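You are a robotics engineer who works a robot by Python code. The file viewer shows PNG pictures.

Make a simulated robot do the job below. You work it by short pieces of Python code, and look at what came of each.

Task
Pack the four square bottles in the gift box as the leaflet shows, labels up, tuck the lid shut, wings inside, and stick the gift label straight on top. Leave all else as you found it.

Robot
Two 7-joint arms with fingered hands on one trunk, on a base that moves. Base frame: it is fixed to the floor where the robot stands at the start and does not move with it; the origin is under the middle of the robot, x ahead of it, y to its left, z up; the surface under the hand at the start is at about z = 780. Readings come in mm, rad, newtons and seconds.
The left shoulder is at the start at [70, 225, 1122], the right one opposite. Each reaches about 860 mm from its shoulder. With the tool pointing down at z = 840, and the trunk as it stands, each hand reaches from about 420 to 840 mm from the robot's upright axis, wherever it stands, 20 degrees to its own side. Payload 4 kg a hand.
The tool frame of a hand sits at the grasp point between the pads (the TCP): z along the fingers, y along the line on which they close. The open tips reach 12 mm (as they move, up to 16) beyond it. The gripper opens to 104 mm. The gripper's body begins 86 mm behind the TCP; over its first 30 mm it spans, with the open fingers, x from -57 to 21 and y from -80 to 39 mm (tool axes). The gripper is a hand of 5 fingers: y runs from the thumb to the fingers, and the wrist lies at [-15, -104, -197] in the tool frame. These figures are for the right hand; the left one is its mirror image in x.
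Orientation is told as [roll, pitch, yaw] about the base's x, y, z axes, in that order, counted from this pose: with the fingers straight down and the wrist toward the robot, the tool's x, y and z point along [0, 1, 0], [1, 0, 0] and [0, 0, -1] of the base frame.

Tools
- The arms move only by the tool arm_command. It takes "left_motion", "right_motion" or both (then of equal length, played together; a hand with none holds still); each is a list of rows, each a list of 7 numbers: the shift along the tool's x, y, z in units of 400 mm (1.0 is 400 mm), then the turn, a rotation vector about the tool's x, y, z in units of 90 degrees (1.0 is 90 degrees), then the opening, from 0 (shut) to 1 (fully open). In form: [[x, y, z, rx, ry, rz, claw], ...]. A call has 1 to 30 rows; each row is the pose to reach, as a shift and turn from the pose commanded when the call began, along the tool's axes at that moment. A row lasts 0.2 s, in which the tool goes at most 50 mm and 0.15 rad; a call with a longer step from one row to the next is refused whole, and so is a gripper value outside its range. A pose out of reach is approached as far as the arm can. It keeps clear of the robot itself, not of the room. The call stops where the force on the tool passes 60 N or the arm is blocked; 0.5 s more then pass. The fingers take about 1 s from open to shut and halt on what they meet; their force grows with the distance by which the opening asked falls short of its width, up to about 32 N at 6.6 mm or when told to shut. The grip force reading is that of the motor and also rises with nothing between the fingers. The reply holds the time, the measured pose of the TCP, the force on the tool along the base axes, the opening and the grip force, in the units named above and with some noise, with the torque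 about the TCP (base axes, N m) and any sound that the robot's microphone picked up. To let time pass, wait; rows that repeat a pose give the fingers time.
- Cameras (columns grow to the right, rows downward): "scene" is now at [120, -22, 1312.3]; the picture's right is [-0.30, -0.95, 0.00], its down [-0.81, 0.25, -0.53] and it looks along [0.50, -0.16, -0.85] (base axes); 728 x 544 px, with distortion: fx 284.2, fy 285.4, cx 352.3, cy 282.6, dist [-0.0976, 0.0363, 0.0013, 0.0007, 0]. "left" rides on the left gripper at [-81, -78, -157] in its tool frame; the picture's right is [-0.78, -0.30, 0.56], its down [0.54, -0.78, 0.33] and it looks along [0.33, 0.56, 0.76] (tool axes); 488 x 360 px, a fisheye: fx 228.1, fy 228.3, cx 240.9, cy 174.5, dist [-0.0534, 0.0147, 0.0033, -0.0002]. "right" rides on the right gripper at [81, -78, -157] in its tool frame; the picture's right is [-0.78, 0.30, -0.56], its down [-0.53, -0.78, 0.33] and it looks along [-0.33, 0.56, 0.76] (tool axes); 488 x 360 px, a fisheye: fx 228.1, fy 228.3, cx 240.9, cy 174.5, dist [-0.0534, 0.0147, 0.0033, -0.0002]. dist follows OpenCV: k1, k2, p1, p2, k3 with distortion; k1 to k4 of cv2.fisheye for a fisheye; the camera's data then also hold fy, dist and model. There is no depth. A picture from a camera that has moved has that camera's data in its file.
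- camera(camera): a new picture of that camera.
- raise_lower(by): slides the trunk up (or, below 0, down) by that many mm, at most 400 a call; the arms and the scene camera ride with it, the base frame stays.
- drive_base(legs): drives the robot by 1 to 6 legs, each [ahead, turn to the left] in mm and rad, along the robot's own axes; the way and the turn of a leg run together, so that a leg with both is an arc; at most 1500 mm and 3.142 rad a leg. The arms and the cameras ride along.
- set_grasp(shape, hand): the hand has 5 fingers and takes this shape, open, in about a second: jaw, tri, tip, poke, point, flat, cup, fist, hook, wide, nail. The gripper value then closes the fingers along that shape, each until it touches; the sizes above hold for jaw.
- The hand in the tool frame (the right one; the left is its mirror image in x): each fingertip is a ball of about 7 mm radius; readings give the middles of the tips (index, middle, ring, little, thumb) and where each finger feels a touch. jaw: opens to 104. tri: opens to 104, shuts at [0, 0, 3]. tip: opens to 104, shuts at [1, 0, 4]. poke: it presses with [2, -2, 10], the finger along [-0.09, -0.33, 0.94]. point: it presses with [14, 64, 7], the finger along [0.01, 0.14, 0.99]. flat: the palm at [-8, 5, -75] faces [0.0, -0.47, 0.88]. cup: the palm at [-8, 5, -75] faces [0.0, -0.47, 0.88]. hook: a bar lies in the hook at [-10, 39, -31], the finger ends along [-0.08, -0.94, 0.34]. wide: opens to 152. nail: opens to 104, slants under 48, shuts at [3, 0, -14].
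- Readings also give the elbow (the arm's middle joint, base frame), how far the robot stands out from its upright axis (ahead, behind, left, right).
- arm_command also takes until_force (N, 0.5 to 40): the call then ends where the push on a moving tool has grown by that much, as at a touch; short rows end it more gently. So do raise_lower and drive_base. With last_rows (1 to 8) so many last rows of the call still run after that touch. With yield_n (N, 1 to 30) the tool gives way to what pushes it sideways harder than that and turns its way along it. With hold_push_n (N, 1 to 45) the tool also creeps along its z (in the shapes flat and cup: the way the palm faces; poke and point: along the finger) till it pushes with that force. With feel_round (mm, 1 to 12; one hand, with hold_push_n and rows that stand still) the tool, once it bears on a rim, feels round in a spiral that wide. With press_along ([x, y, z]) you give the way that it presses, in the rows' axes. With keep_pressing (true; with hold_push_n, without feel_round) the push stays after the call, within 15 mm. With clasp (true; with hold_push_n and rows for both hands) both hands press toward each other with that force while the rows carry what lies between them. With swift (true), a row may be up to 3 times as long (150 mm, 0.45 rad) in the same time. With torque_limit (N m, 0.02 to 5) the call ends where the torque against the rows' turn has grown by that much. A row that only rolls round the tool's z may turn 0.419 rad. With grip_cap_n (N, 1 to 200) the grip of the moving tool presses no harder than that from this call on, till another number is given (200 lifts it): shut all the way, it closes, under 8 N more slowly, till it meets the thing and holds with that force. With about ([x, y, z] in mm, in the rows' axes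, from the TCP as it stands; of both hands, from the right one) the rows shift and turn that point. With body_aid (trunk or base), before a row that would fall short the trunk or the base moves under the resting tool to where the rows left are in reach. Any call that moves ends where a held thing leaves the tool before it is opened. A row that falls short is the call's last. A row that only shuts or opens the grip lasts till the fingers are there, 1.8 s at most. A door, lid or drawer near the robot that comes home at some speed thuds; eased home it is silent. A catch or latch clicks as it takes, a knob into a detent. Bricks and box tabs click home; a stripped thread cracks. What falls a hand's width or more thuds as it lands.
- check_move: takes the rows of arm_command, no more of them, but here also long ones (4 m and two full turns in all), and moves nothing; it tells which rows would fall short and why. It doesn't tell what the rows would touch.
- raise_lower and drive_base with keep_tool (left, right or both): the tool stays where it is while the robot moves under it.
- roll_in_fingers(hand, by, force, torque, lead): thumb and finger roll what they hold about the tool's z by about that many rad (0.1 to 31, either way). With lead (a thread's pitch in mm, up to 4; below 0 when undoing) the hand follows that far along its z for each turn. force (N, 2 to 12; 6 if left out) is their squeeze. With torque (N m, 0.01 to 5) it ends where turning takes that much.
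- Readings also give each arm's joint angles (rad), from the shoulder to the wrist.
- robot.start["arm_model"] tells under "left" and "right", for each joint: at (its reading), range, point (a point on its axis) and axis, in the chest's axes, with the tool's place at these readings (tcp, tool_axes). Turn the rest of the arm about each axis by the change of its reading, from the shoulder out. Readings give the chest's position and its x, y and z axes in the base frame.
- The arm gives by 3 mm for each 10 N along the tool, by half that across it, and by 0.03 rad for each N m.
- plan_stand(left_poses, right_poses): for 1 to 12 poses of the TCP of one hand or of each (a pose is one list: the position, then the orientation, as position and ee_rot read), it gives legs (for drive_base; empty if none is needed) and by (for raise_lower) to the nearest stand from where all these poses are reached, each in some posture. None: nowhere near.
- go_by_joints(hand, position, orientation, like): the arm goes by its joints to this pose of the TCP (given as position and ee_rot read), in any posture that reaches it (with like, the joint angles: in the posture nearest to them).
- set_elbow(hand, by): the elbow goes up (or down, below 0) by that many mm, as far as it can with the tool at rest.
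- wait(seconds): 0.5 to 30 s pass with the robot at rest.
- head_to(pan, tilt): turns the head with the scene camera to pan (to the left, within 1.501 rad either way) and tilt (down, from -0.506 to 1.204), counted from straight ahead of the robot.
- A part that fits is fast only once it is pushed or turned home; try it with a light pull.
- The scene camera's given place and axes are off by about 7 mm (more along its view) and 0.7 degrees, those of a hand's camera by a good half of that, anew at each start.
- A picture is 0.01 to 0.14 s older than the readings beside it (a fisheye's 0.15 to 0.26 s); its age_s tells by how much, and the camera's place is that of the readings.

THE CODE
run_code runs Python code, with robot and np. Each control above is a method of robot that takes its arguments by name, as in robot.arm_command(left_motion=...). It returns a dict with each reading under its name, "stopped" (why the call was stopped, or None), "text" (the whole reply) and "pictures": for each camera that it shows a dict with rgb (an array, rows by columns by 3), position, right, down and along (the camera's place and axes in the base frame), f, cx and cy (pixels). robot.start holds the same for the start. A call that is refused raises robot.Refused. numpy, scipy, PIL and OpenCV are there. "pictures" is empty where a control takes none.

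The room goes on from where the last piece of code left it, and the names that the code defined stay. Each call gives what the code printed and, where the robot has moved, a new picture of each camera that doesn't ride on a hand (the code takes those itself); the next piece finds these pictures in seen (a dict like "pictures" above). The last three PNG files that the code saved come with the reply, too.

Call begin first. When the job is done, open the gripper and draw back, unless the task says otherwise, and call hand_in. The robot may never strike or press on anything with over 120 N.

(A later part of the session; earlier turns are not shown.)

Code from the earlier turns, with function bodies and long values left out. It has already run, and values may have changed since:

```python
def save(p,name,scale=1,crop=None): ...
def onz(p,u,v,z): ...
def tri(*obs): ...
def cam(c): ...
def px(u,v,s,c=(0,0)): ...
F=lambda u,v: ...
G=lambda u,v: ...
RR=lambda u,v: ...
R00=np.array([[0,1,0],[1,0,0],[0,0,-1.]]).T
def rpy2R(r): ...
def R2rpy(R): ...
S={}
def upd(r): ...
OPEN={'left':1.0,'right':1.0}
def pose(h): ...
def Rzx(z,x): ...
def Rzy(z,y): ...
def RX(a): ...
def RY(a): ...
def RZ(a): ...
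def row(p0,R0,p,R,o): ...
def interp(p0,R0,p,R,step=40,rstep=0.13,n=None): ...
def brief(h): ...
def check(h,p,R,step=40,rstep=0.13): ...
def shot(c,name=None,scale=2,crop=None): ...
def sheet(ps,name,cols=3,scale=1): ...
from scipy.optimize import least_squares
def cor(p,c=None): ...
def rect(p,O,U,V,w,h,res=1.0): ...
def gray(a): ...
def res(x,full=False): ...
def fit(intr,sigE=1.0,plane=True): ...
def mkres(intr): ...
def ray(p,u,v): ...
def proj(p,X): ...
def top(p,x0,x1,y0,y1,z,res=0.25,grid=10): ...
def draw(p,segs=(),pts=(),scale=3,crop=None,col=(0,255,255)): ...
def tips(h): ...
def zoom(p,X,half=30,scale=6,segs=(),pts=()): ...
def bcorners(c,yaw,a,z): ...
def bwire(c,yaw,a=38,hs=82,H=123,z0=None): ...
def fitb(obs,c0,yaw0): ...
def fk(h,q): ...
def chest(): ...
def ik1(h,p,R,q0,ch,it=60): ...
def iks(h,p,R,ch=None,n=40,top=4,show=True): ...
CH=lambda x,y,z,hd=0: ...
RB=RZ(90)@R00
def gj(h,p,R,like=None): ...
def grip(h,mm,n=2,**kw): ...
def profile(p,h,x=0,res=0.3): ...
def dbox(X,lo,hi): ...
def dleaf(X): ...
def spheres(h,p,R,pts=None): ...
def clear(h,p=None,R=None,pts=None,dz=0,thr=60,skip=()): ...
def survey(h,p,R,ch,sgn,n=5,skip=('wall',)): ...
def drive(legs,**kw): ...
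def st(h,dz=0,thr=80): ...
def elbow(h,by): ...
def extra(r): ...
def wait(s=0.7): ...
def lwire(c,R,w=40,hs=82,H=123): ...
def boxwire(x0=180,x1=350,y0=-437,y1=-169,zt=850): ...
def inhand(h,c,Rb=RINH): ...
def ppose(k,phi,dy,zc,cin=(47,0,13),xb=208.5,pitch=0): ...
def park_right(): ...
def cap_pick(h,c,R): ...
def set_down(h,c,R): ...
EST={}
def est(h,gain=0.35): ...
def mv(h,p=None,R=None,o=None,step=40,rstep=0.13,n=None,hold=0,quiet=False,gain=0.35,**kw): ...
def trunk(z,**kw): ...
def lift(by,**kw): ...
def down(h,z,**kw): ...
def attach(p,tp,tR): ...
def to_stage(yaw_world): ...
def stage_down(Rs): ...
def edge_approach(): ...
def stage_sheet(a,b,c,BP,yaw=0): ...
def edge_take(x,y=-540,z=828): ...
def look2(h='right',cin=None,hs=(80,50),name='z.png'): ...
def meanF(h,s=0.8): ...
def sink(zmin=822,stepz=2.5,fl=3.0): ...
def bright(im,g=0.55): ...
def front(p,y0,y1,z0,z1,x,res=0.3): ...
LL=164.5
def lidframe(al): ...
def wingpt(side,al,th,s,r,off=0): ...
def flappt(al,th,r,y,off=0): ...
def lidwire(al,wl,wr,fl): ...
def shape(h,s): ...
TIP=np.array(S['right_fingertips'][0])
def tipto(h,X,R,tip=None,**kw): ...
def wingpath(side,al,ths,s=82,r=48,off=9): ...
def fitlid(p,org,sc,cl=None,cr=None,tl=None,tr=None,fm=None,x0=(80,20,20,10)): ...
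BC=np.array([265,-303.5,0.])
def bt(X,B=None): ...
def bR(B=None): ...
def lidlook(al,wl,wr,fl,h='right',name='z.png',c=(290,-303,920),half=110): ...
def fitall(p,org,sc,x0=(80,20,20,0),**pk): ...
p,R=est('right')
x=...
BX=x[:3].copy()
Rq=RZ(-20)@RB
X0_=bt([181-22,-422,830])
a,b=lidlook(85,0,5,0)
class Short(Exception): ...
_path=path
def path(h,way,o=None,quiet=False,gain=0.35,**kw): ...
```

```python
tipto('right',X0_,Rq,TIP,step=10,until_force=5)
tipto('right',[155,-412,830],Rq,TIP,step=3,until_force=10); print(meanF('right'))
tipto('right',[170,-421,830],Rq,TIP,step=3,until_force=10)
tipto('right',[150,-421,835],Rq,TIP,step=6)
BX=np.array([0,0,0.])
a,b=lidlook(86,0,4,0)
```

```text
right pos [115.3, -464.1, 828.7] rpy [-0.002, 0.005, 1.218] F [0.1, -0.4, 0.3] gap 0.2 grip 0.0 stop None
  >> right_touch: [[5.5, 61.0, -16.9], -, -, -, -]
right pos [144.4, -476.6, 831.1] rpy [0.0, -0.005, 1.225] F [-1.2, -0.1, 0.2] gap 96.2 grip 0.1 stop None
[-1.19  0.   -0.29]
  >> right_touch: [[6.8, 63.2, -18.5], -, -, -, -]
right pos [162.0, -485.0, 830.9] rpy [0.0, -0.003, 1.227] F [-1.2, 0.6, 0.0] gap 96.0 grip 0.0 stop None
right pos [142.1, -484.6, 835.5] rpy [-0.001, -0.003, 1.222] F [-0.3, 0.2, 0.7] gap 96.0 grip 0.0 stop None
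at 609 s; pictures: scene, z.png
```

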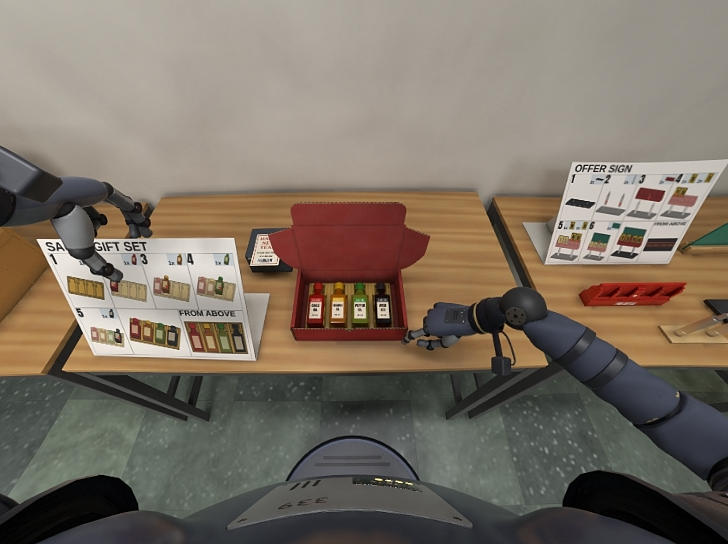

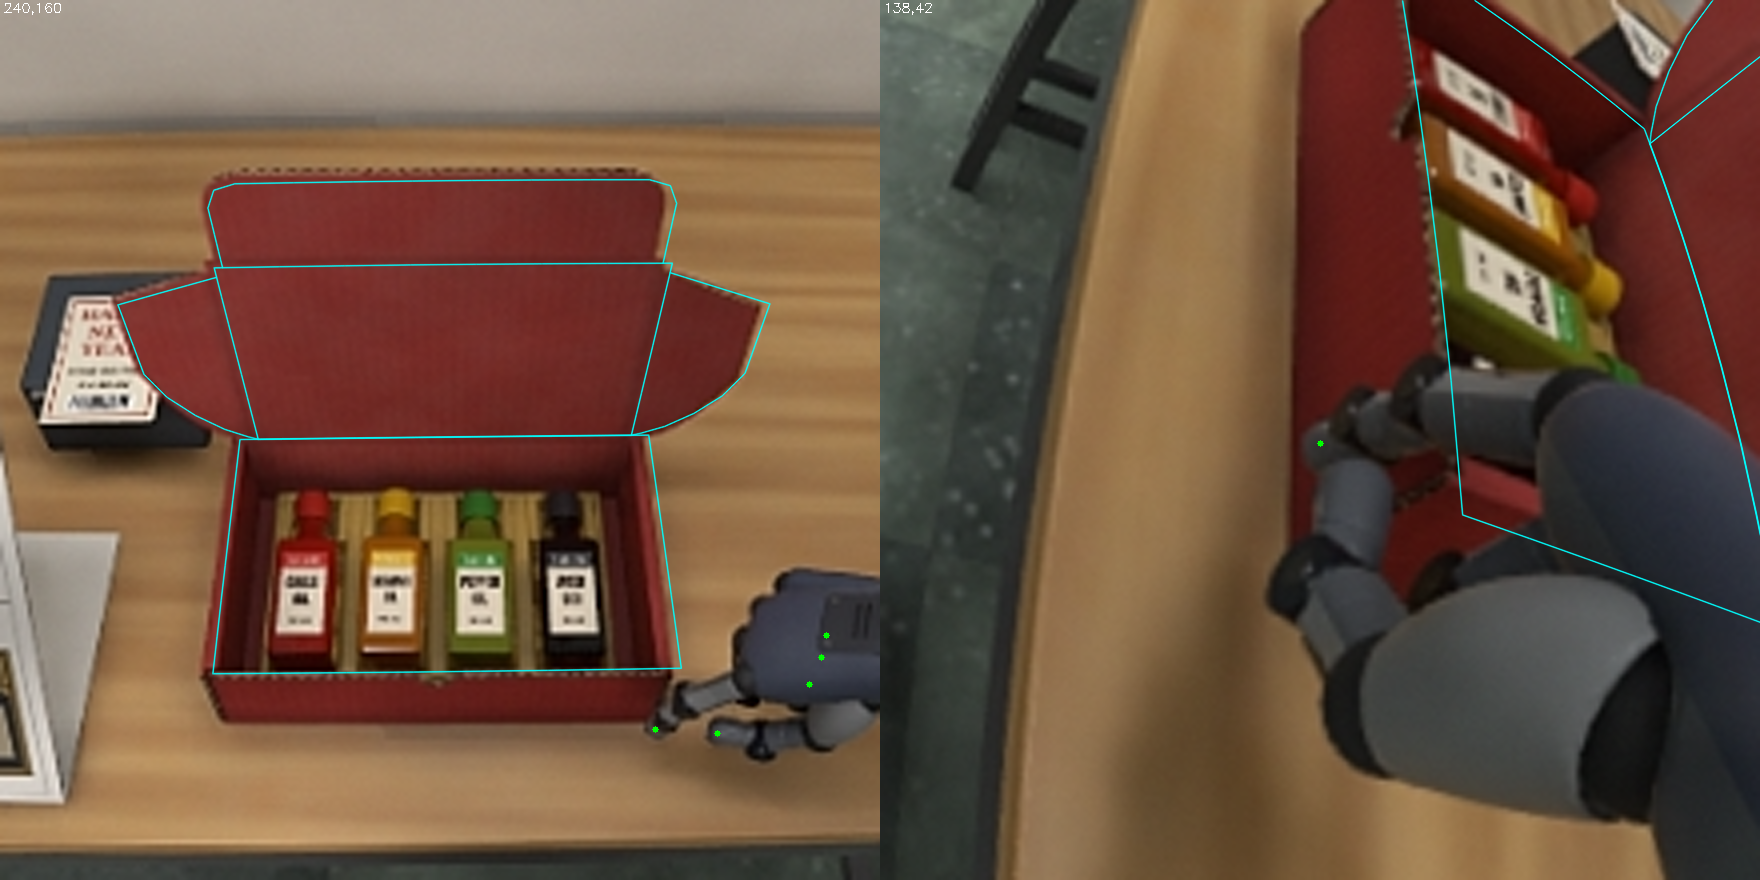

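```python
x=fitall(b,(240,160),4,FL=(203,675),FR=(672,673),cl=(207,263),cr=(667,261),tl=(112,298),tr=(762,302),bFL=(222,722),fm=(440,173)); BX=x[:3].copy()
tipto('right',[150,-480,930],Rq,TIP,step=20)
tipto('right',[220,-540,960],RB,TIP,step=20)
shape('left','point'); TIPL=np.array(S['left_fingertips'][0])
def Rpoint(psi,dip):
    ps,d=np.radians(psi),np.radians(dip)
    return Rzy([np.cos(ps)*np.cos(d),np.sin(ps)*np.cos(d),-np.sin(d)],[np.cos(ps)*np.sin(d),np.sin(ps)*np.sin(d),np.cos(d)])
EST.clear(); drive([[45,0]])
Rbs=Rpoint(-40,45)
Xb=np.array([333,-412,955.])
survey('left',Xb-Rbs@TIPL,Rbs,chest(),-1,3,skip=('wall','lid')); survey('left',Xb-Rbs@TIPL,Rbs,chest(),1,3,skip=('wall','lid'))
print(check('left',Xb+[-60,60,60]-Rbs@TIPL,Rbs)); st('left'); brief('left')
```

```text
box [-1.774  4.597 -0.661] lid,wl,wr,flap [87.325 -1.243  2.531 -1.56 ] res 0.53
right pos [141.4, -543.8, 930.1] rpy [-0.004, 0.004, 1.224] F [0.3, 0.0, 0.1] gap 96.0 grip 0.1 stop None
right pos [235.4, -604.2, 961.3] rpy [0.001, 0.001, 1.567] F [0.6, -0.1, -0.5] gap 96.0 grip 0.1 stop None
[[-13.6, 67.1, -2.2], [9.5, -7.1, -52.6], [25.5, -10.9, -58.5], [36.4, -9.8, -59.7], [-18.9, 33.0, -27.1]] 0.1
base [-195.2, -300.4, -0.004] [-195.6, -298.4, 1252.5] None
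   0.68 [ 0.7   0.51 -1.47  1.83 -0.76 -0.63  1.6 ] [  68.   70. 1026.] {'box': ('thumb', 17)}
   0.68 [ 0.27  0.37 -0.94  1.83 -0.39 -0.38  0.83] [-28.  29. 953.] {'box': ('thumb', 17)}
   0.68 [ 0.77  0.52 -1.56  1.83 -0.77 -0.68  1.68] [  83.   71. 1040.] {'box': ('thumb', 17)}
   0.5 [ 0.81  0.52 -1.61  1.83  2.36  0.71 -1.42] [  91.   71. 1048.] {'box': ('thumb', 17)}
   0.46 [ 0.63  0.51 -1.38  1.83  2.41  0.59 -1.63] [  54.   68. 1013.] {'box': ('thumb', 17)}
   0.26 [ 0.37  0.42 -1.06  1.83  2.6   0.43 -2.06] [ -4.  45. 969.] {'box': ('thumb', 17)}
left hand would fall short: row 1, 2, 3, 4, 5, 6, 7, 8, 9, 10 (row 1: joint 4 at its end (1 is at the shoulder); short by 14.0 mm and 0.035 rad; another posture of the arm reaches the last pose; with body_aid the robot looks for a place from which the rows are in reach)
left fingertips at the last pose, as now bent (base frame): [[272.0, -352.0, 1009.0], [218.0, -276.0, 1000.0], [223.0, -260.0, 1002.0], [229.0, -249.0, 1005.0], [238.0, -327.0, 1005.0]]
  q [2.32, 1.532, -1.845, 2.464, 1.436, -1.459, 0.942] elbow [-93.4, 255.0, 1271.9] chest z 1252.5 {}
left pos [188.5, 1.9, 1164.7] rpy [-0.003, -0.003, -0.002] F [0.2, 0.9, 0.9] gap 96.0 grip 0.0 stop None
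at 615 s; pictures: scene
```

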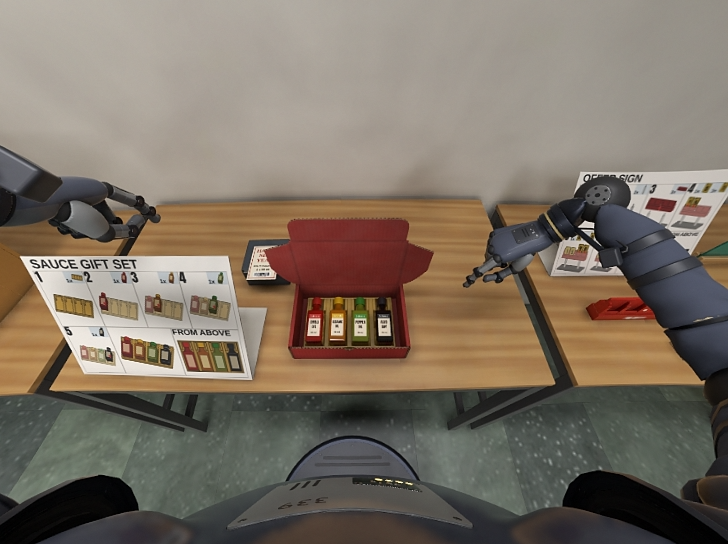

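```python
trunk(1430); EST.clear()
Xp=np.array([270,-350,1240.])
gj('left',Xp-Rbs@TIPL,Rbs,like=[0.9,0.6,-1.6,2.0,-0.7,-0.7,1.7]); st('left'); print(tips('left')[0])
TIPL=np.array([-14,64.5,-1.7]); TIP=np.array([14,64,-1.4])
```

```text
chest [-194.9, -298.6, 1428.0] None
left pos [243.5, -310.0, 1191.7] rpy [-0.002, -0.782, -0.691] F [0.1, -0.3, -0.1] gap 96.0 grip 0.0 stop None
  q [0.838, 0.796, -1.508, 2.337, -0.483, -0.843, 1.422] elbow [59.1, 145.7, 1266.6]
  q [0.838, 0.796, -1.508, 2.337, -0.483, -0.843, 1.422] elbow [59.1, 145.7, 1266.6] chest z 1428.4 {}
[ 268.58  -349.557 1236.117]
at 622 s; pictures: scene
```

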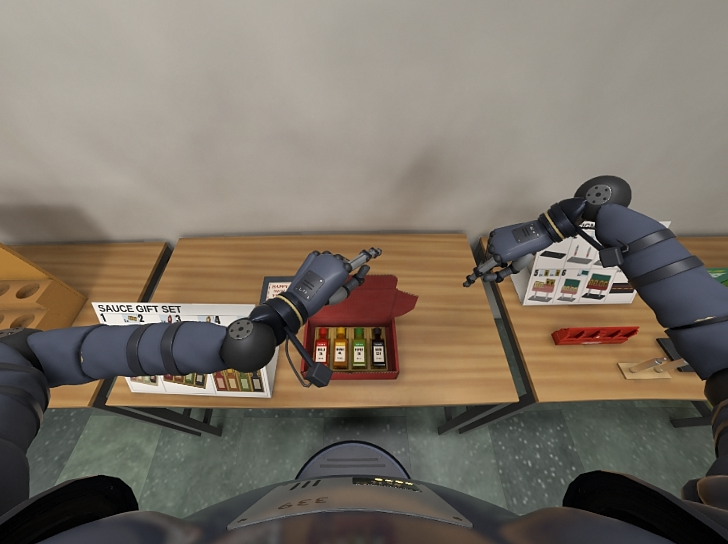

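```python
trunk(1270); st('left'); st('right')
def corner(side,al,s,d=8.5,e=9):
    _,n=lidframe(al); return bt(wingpt(side,al,0,s,-e)+d*n)
Xb=corner(-1,87.3,112); print(Xb)
tipto('left',Xb+[-45,35,0],Rbs,TIPL,step=20); st('left')
tipto('left',Xb+[-8,6,0],Rbs,TIPL,step=8)
tipto('left',Xb,Rbs,TIPL,step=3); print(tips('left')[0])
Rw=RZ(-5)@RY(8)@RB
tipto('right',[372,-540,960],Rw,TIP,step=20)
tipto('right',bt(wingpt(-1,87.3,-8,108,50,9)),Rw,TIP,step=8); st('right'); print(tips('right')[0])
a,b=lidlook(87.3,0,3,0,'left')
```

```text
chest [-196.4, -298.9, 1272.9] None
  q [0.833, 0.796, -1.508, 2.335, -0.489, -0.84, 1.424] elbow [59.0, 145.7, 1110.5] chest z 1272.9 {'lid': ('fing3', 65)}
  q [0.607, 0.956, -0.489, 1.627, -1.459, 1.553, 1.962] elbow [-1.3, -791.8, 1118.9] chest z 1272.9 {'lid': ('fing3', 73)}
[ 332.146 -413.206  961.475]
left pos [263.9, -339.5, 912.9] rpy [0.003, -0.785, -0.706] F [0.1, 0.3, 0.5] gap 96.0 grip 0.0 stop None
  q [0.606, 0.63, -1.489, 1.946, -0.892, -0.66, 1.656] elbow [34.7, 102.0, 1045.5] chest z 1272.5 {'lid': ('fing3', 42), 'box': ('thumb', 24)}
left pos [299.1, -367.0, 913.8] rpy [0.003, -0.785, -0.706] F [0.2, 0.2, -0.1] gap 96.0 grip 0.0 stop None
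left pos [306.7, -374.4, 915.0] rpy [0.003, -0.785, -0.706] F [-0.6, -1.0, 0.7] gap 96.0 grip 0.0 stop None
[ 331.121 -414.276  959.499]
right pos [378.3, -604.3, 956.6] rpy [0.138, -0.005, 1.481] F [0.0, 0.0, 0.3] gap 96.0 grip 0.0 stop None
right pos [364.7, -532.4, 954.9] rpy [0.137, -0.005, 1.482] F [0.3, -0.7, -0.3] gap 96.0 grip 0.0 stop None
  q [0.883, 0.623, -0.674, 1.203, -1.593, 1.593, 2.032] elbow [95.7, -708.1, 1111.8] chest z 1272.3 {'lid': ('fing', 5)}
[ 356.405 -469.222  956.416]
at 632 s; pictures: scene, z.png
```

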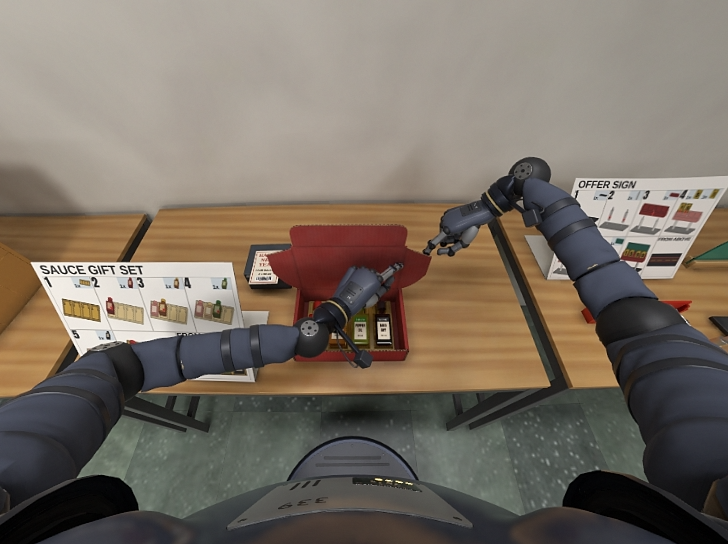

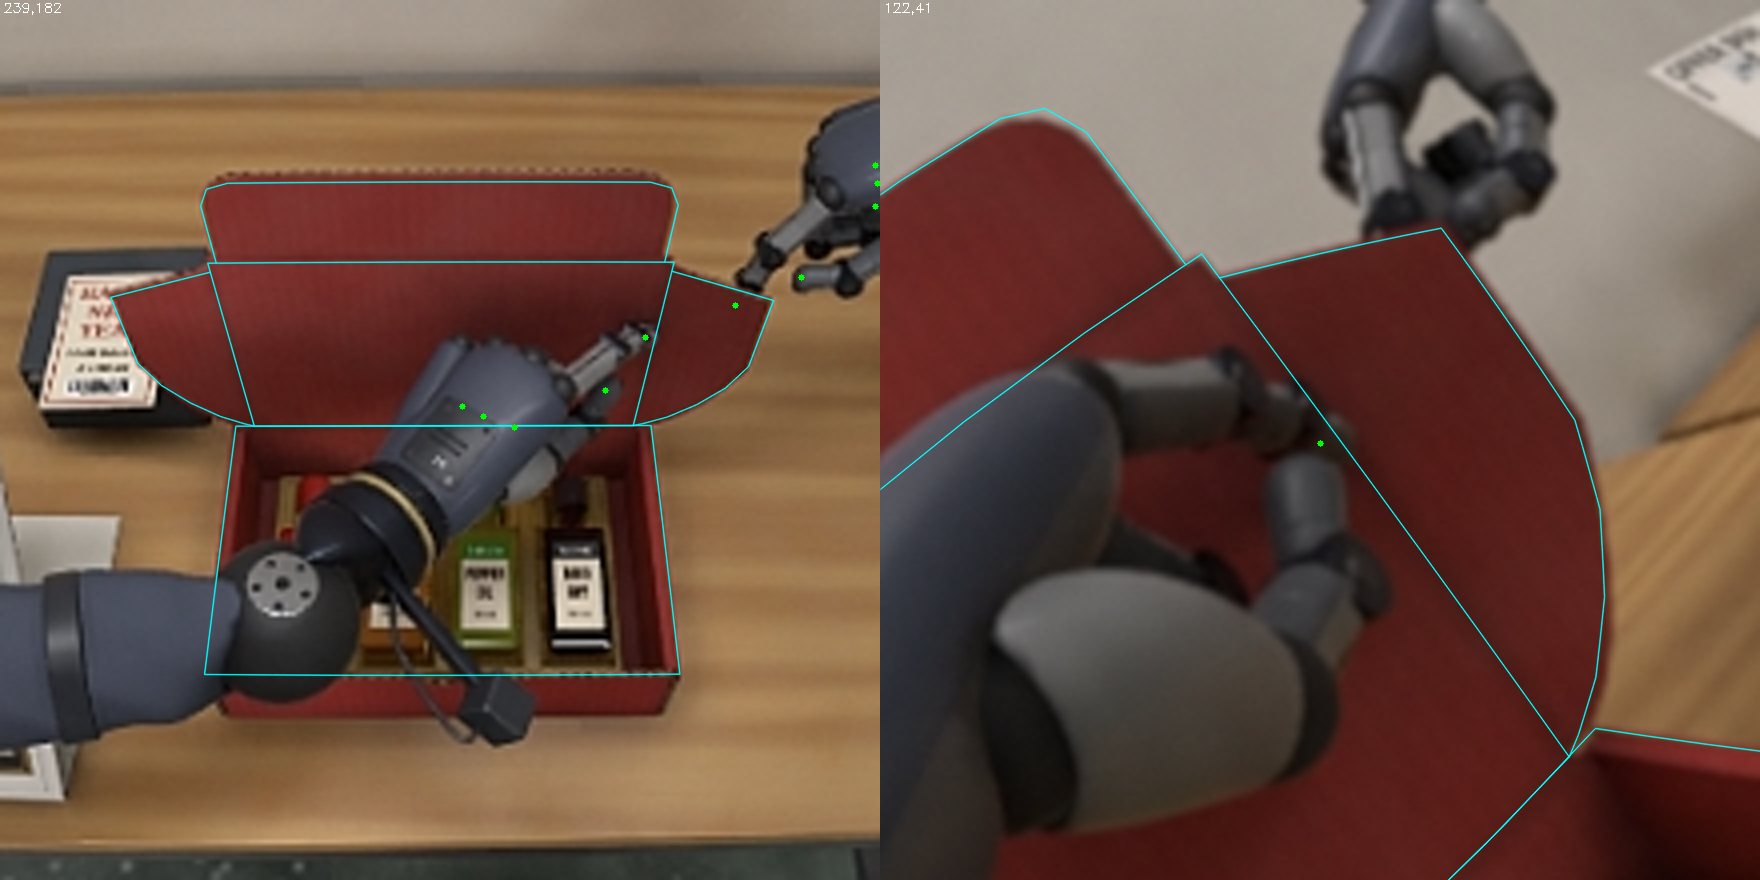

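```python
def bothF(s=0.8):
    r=upd(robot.wait(seconds=s)); return np.array(r.get('left_mean force',r['left_wrist_force'])),np.array(r.get('right_mean force',r['right_wrist_force']))
def touches(h):
    return S.get(h+'_touch') if h+'_touch' in S['text'] else None
def sweep(side,al,ths,s=108,r=50,fmax=9):
    h='right' if side<0 else 'left'; T=TIP if side<0 else TIPL
    for th in ths:
        R=bR()@RZ(side*(5+th*0.22))@RY(8*max(0,1-th/90))@RZ(-side*90)@R00
        rr=tipto(h,bt(wingpt(side,al,th,s,r,8.5)),R,T,step=4,quiet=True,until_force=fmax); fl,fr=bothF(0.7)
        print(th,tips(h)[0].round(),'L',fl,'R',fr,touches('left'),touches('right'))
        if rr['stopped']: break
sweep(-1,87,(5,15,30,45,60))
a,b=lidlook(87,0,60,0,'left')
```

```text
5 [ 342. -474.  956.] L [-0.43 -0.24 -0.37] R [0.12 0.12 0.18] None None
15 [ 335. -474.  956.] L [-1.15  0.15  0.34] R [ 1.32 -0.23 -0.11] [[-10.7, 68.9, 4.7], None, None, None, None] [[19.2, 63.9, 0.7], None, None, None, None]
30 [ 322. -471.  956.] L [-2.75  0.26 -0.08] R [ 2.84 -0.54 -0.26] [[-11.3, 69.1, 5.0], None, None, None, None] [[18.6, 68.6, 4.8], None, None, None, None]
45 [ 310. -466.  956.] L [-2.57  0.07 -0.77] R [ 2.59 -0.86  0.59] [[-9.0, 69.9, 4.7], None, None, None, None] [[19.5, 67.4, 4.6], None, None, None, None]
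60 [ 300. -454.  954.] L [-1.73  0.28 -0.19] R [ 1.6  -1.5   0.29] [[-11.1, 68.7, 5.4], None, None, None, None] [[19.6, 69.2, -2.7], None, None, None, None]
at 643 s; pictures: scene, z.png
```

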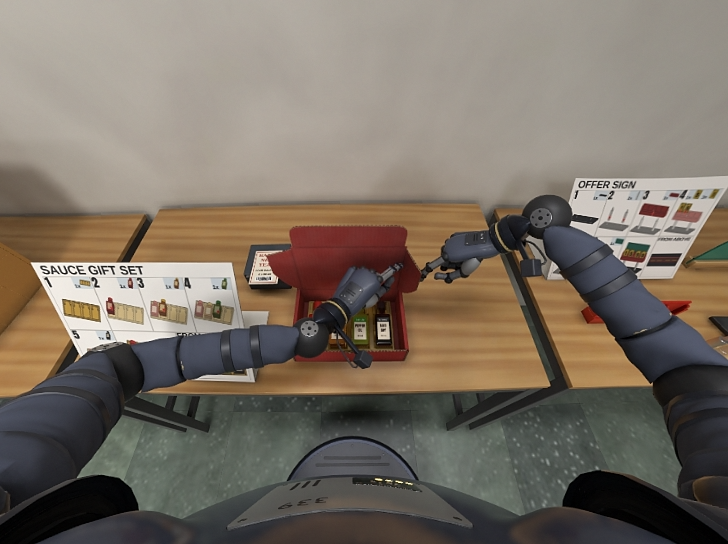

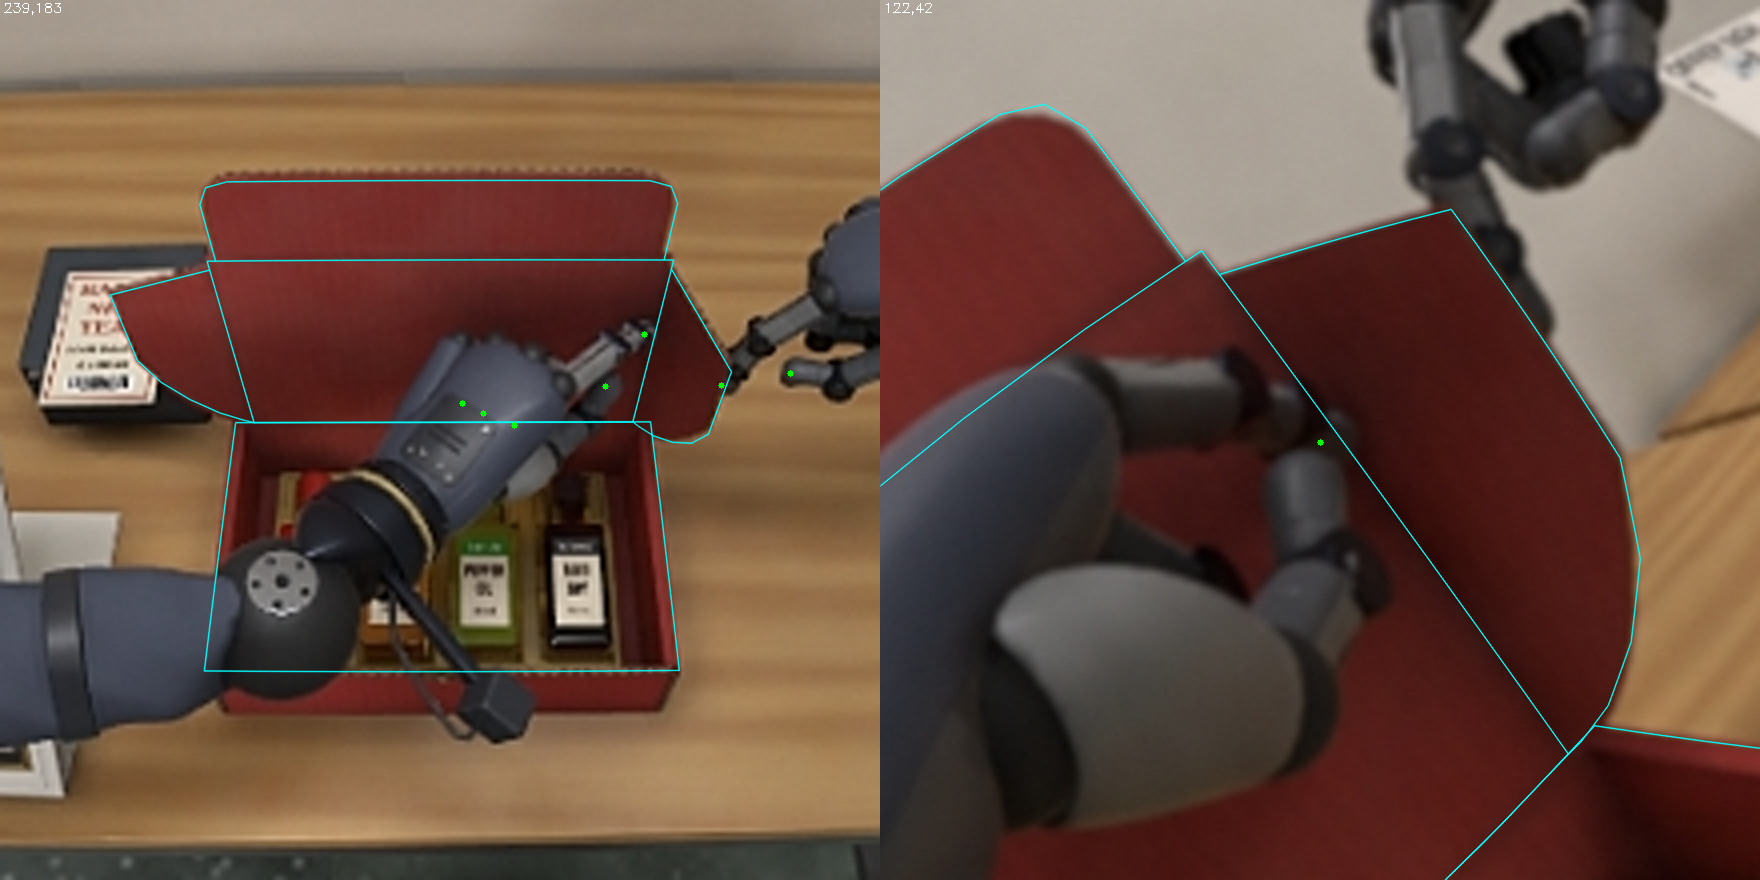

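```python
sweep(-1,87,(72,84,96,108),r=48)
a,b=lidlook(87,0,108,0,'left',name='z0.png')
sweep(-1,87,(98,88,78,68),r=48)
a,b=lidlook(87,0,90,0,'left')
```

```text
72 [ 297. -446.  954.] L [-0.83  1.15  0.09] R [ 0.47 -1.7   0.42] [[-15.3, 68.9, 5.2], None, None, None, None] [[19.0, 67.2, -2.8], None, None, None, None]
84 [ 292. -437.  955.] L [-0.53  3.38  0.7 ] R [ 0.48 -2.46 -0.05] [[-18.3, 68.0, 6.0], None, None, None, None] [[19.5, 69.4, -2.5], None, None, None, None]
96 [ 290. -424.  953.] L [-0.54  4.47  0.2 ] R [ 0.58 -2.52 -0.15] [[-16.2, 68.3, 4.4], None, None, None, None] [[18.8, 69.1, -1.4], None, None, None, None]
108 [ 291. -416.  954.] L [-0.25  5.74 -0.05] R [ 0.22 -3.3   0.08] [[-15.5, 69.6, 4.5], None, None, None, None] [[18.9, 69.5, -3.7], None, None, None, None]
98 [ 292. -424.  954.] L [ 0.49  3.5  -0.09] R [-0.81 -1.46  0.24] [[-19.1, 68.6, 4.6], None, None, None, None] [[19.3, 68.7, -3.3], None, None, None, None]
88 [ 291. -434.  953.] L [-0.25  1.9  -0.02] R [ 0.37 -0.62 -0.05] [[-18.7, 67.8, 5.4], None, None, None, None] [[17.6, 68.5, -3.1], None, None, None, None]
78 [ 294. -443.  953.] L [-0.01 -0.05  0.38] R [-0.24 -0.21  0.31] None None
68 [ 297. -449.  955.] L [ 0.19 -0.14  0.16] R [-0.1   0.37 -0.24] None None
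at 658 s; pictures: scene, z0.png, z.png
```

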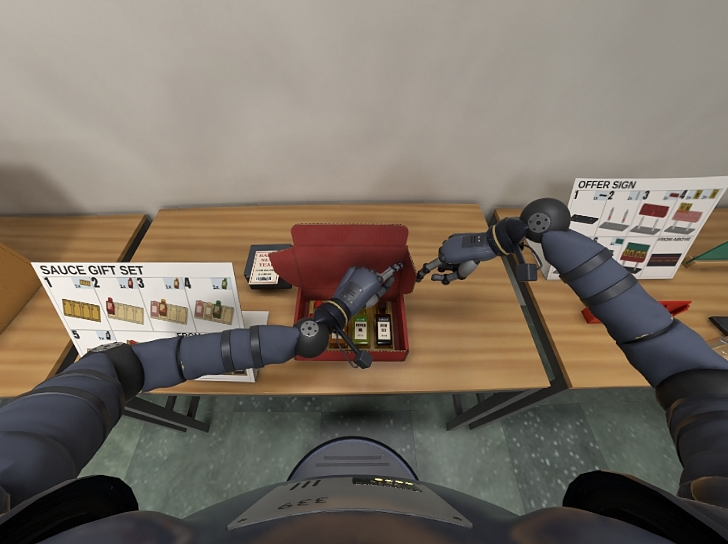

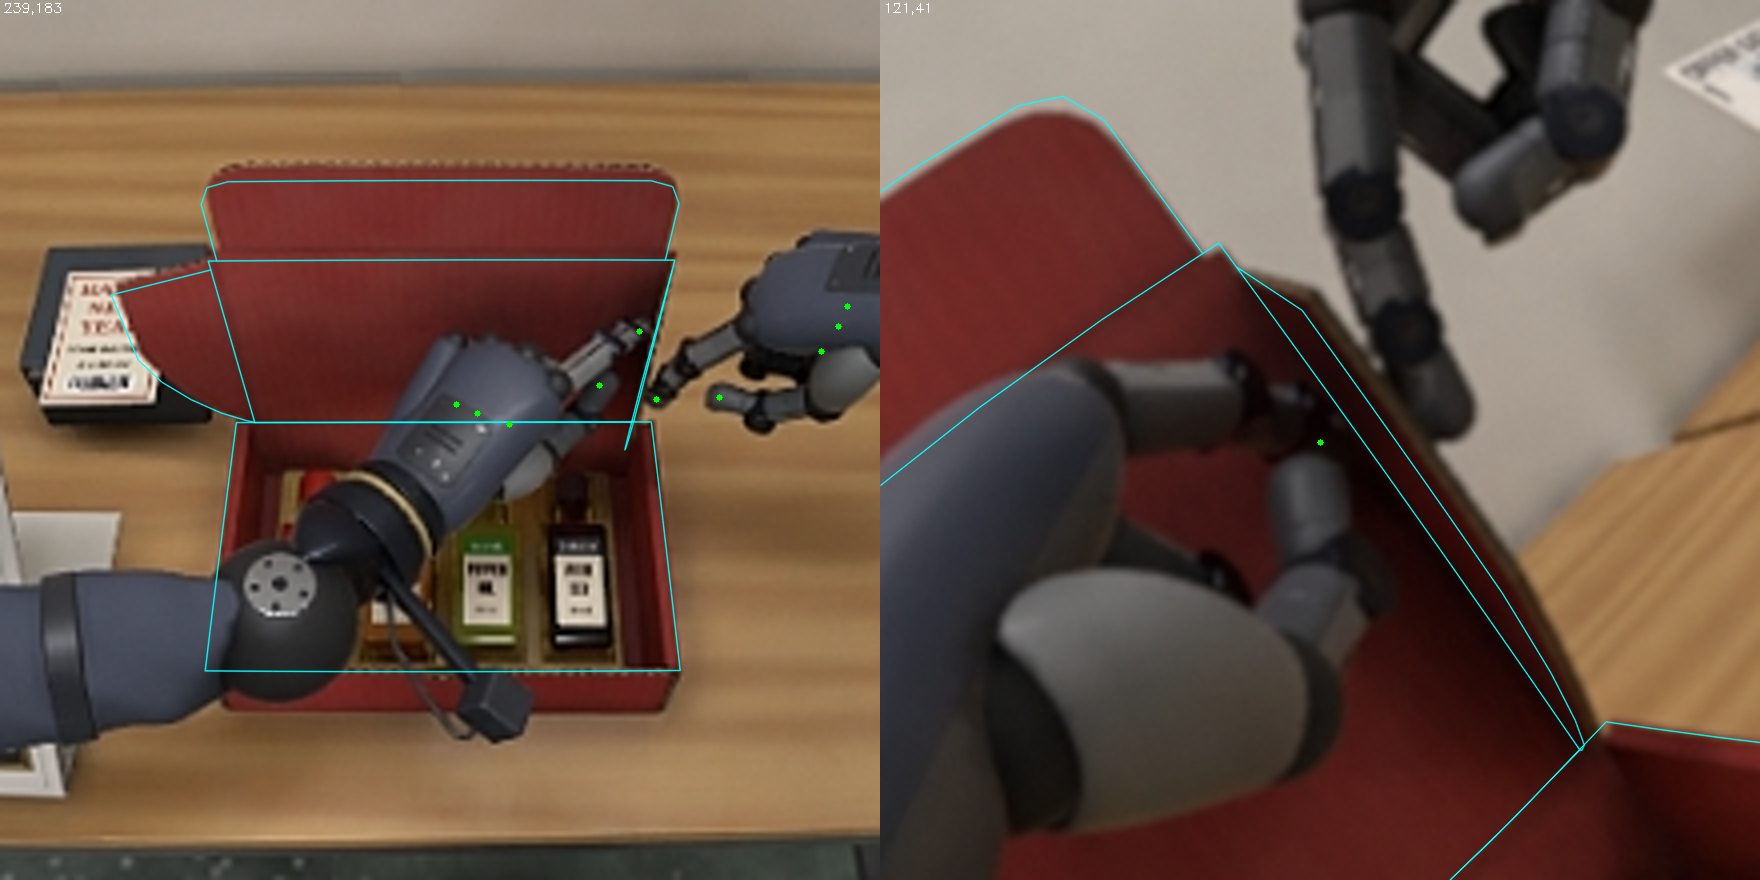

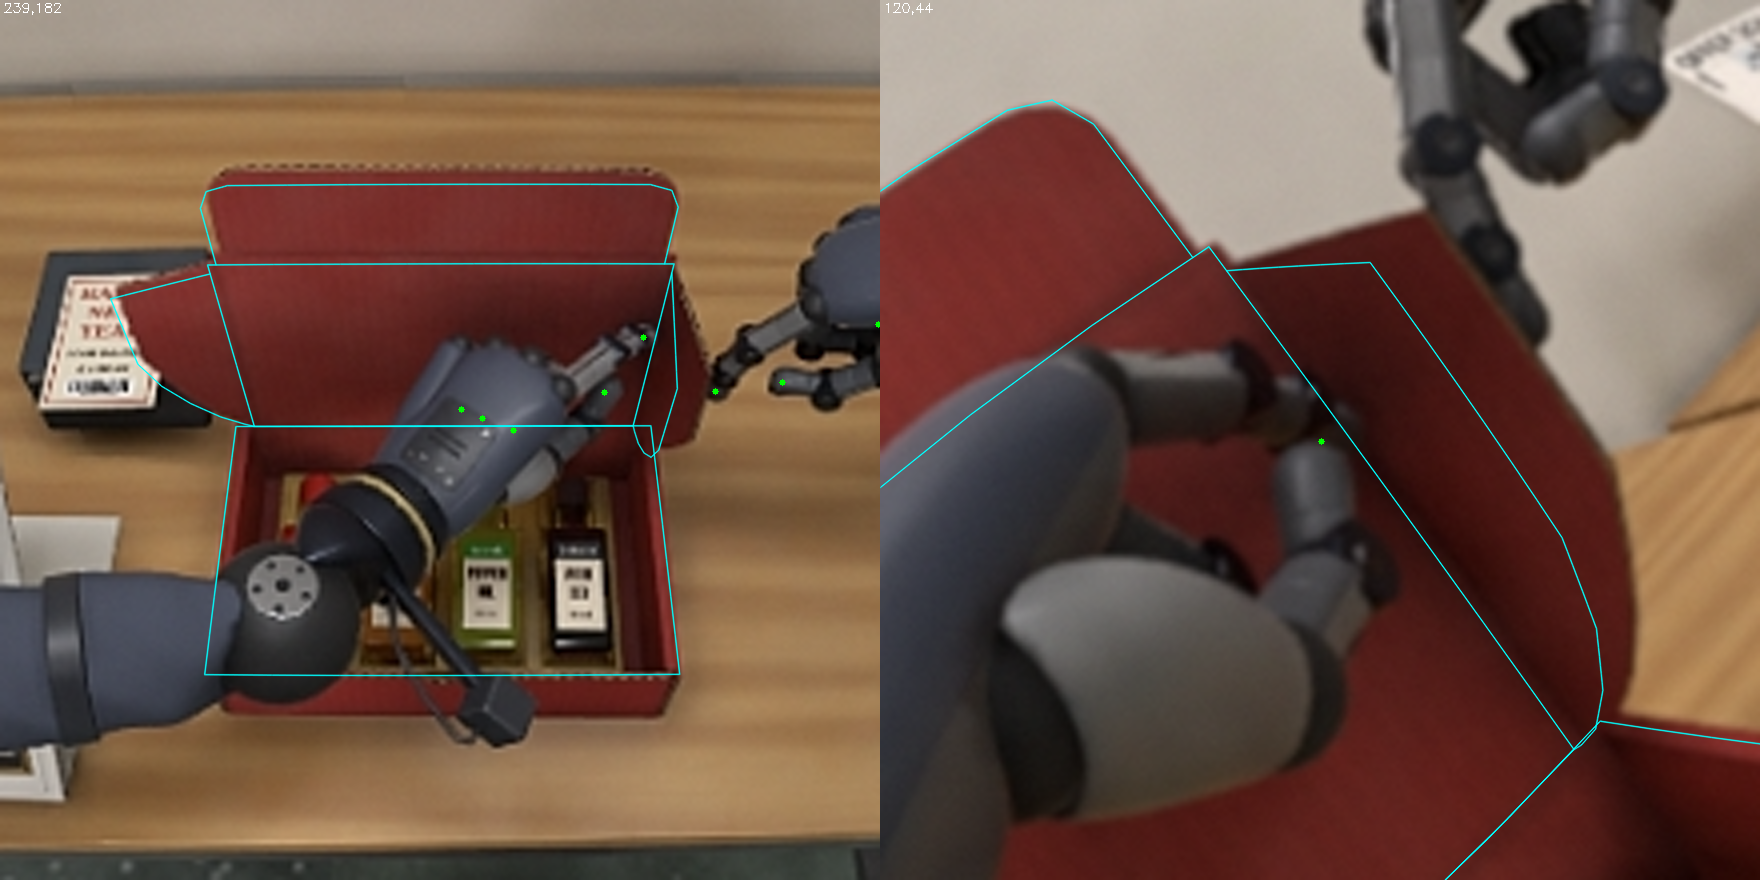

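```python
fitall(b,(239,182),4,x0=(88,0,75,0),FR=(681,677),cl=(211,255),cr=(676,255),tl=(113,289),tr=(709,378),bFR=(662,716),bFL=(228,716))
tipto('left',Xb+[-50,45,0],Rbs,TIPL,step=10)
Rpr=Rpoint(-40,82)
tipto('left',[250,-275,900],Rpr,TIPL,step=15); st('left')
tipto('left',[250,-272,845],Rpr,TIPL,step=10)
tipto('left',[250,-272,826],Rpr,TIPL,step=2,until_force=6); print(tips('left')[0],bothF(),touches('left'))
```

```text
box [-1.907  3.386 -0.913] lid,wl,wr,flap [88.924 -0.927 74.628  0.   ] res 0.5
left pos [257.9, -328.7, 913.7] rpy [0.002, -0.786, -0.7] F [0.3, -0.4, -0.9] gap 0.2 grip 0.0 stop None
left pos [212.6, -223.7, 887.9] rpy [-0.004, -0.141, -0.693] F [0.7, -0.3, -0.6] gap 0.2 grip 0.1 stop None
  q [1.065, 0.874, -1.785, 2.208, 0.204, -0.827, 1.14] elbow [71.3, 165.4, 1157.6] chest z 1272.9 {'lid': ('fing3', 69), 'leaf': ('palm2', 79), 'box': ('thumb', 19)}
left pos [212.4, -220.3, 834.5] rpy [-0.004, -0.143, -0.693] F [0.1, 0.5, -0.9] gap 0.2 grip 0.1 stop None
  >> left_touch: [[-14.2, 62.0, 5.6], -, -, -, -]
  >> stopped in row 10 (left hand): the force on the tool changed by as much as was asked; the commanded pose now lies on the row's line, as far along as the tool got
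left pos [211.7, -221.6, 821.6] rpy [-0.005, -0.149, -0.701] F [0.6, 0.8, 2.3] gap 0.2 grip 0.1 stop stopped in row 10 (left hand): the force on the tool changed by as much as was asked; the commanded pose now lies on the row's line, as far along as the tool got
[ 250.835 -273.343  831.171] (array([-0.27,  0.85,  3.1 ]), array([ 0.1 , -0.12, -0.29])) [[-14.2, 61.8, 4.7], None, None, None, None]
at 667 s; pictures: scene
```

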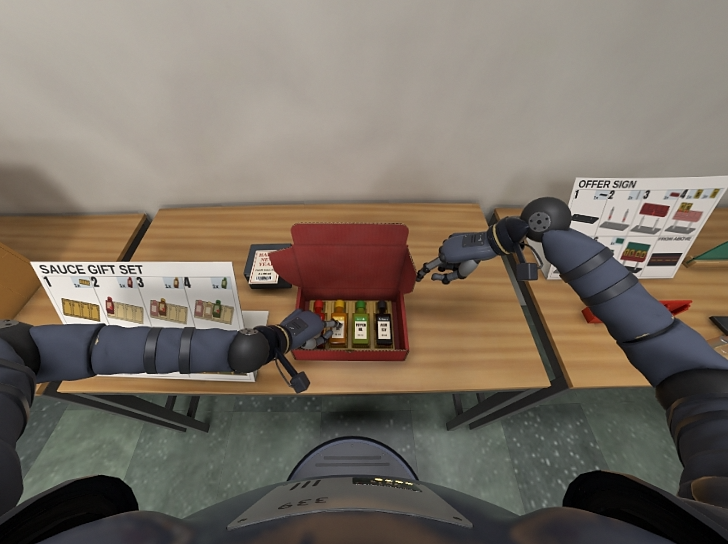

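```python
BX=np.array([-1.9,3.4,-0.9])
p,R=est('left'); mv('left',p-[0,0,2.5],R,step=2,quiet=True); print(bothF())
sweep(-1,89,(85,100,112,124,135),s=100,r=50)
a,b=lidlook(89,0,135,0,'right',name='z0.png')
sweep(-1,89,(122,110,100,90,78),s=100,r=50)
a,b=lidlook(89,0,95,0,'right')
```

```text
(array([-0.14, -0.06,  3.51]), array([ 0.07, -0.01,  0.01]))
85 [ 294. -437.  948.] L [-0.05  0.58  4.64] R [ 0.16 -0.62 -0.22] [[-14.2, 62.6, 5.6], None, None, None, None] [[18.1, 68.8, -3.7], None, None, None, None]
100 [ 292. -424.  948.] L [-0.46  0.24  3.89] R [ 0.05 -1.37  0.17] [[-14.2, 61.9, 5.5], None, None, None, None] [[19.0, 68.9, -2.8], None, None, None, None]
112 [ 292. -415.  948.] L [-0.62  0.28  3.95] R [ 0.12 -1.52 -0.05] [[-13.5, 62.2, 4.5], None, None, None, None] [[18.2, 69.2, -3.7], None, None, None, None]
124 [ 294. -403.  948.] L [-0.29  0.11  4.33] R [-0.42 -1.99  0.17] [[-13.8, 62.3, 5.2], None, None, None, None] [[10.0, 70.1, -2.6], None, None, None, None]
135 [ 304. -395.  947.] L [-0.23  0.33  4.11] R [-0.67 -1.99 -0.11] [[-14.7, 61.8, 4.8], None, None, None, None] [[10.5, 68.6, -3.1], None, None, None, None]
122 [ 297. -403.  952.] L [-0.19  0.27  3.93] R [-0.38 -1.01 -0.4 ] [[-13.5, 62.3, 4.8], None, None, None, None] [[9.7, 74.3, -6.0], None, None, None, None]
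110 [ 293. -416.  946.] L [ 0.51 -0.46  3.09] R [-0.14 -0.4   0.37] [[-14.3, 62.4, 3.7], None, None, None, None] [[18.8, 67.5, -3.4], None, None, None, None]
100 [ 292. -424.  946.] L [-0.31  0.32  4.35] R [ 0.18 -0.31 -0.09] [[-14.3, 62.9, 4.8], None, None, None, None] None
90 [ 293. -434.  948.] L [-0.19 -0.13  4.12] R [0.28 0.29 0.37] [[-14.0, 62.1, 4.8], None, None, None, None] None
78 [ 296. -445.  948.] L [0.41 0.1  3.9 ] R [ 0.14  0.14 -0.23] [[-13.5, 62.0, 4.7], None, None, None, None] None
at 688 s; pictures: scene, z0.png, z.png
```

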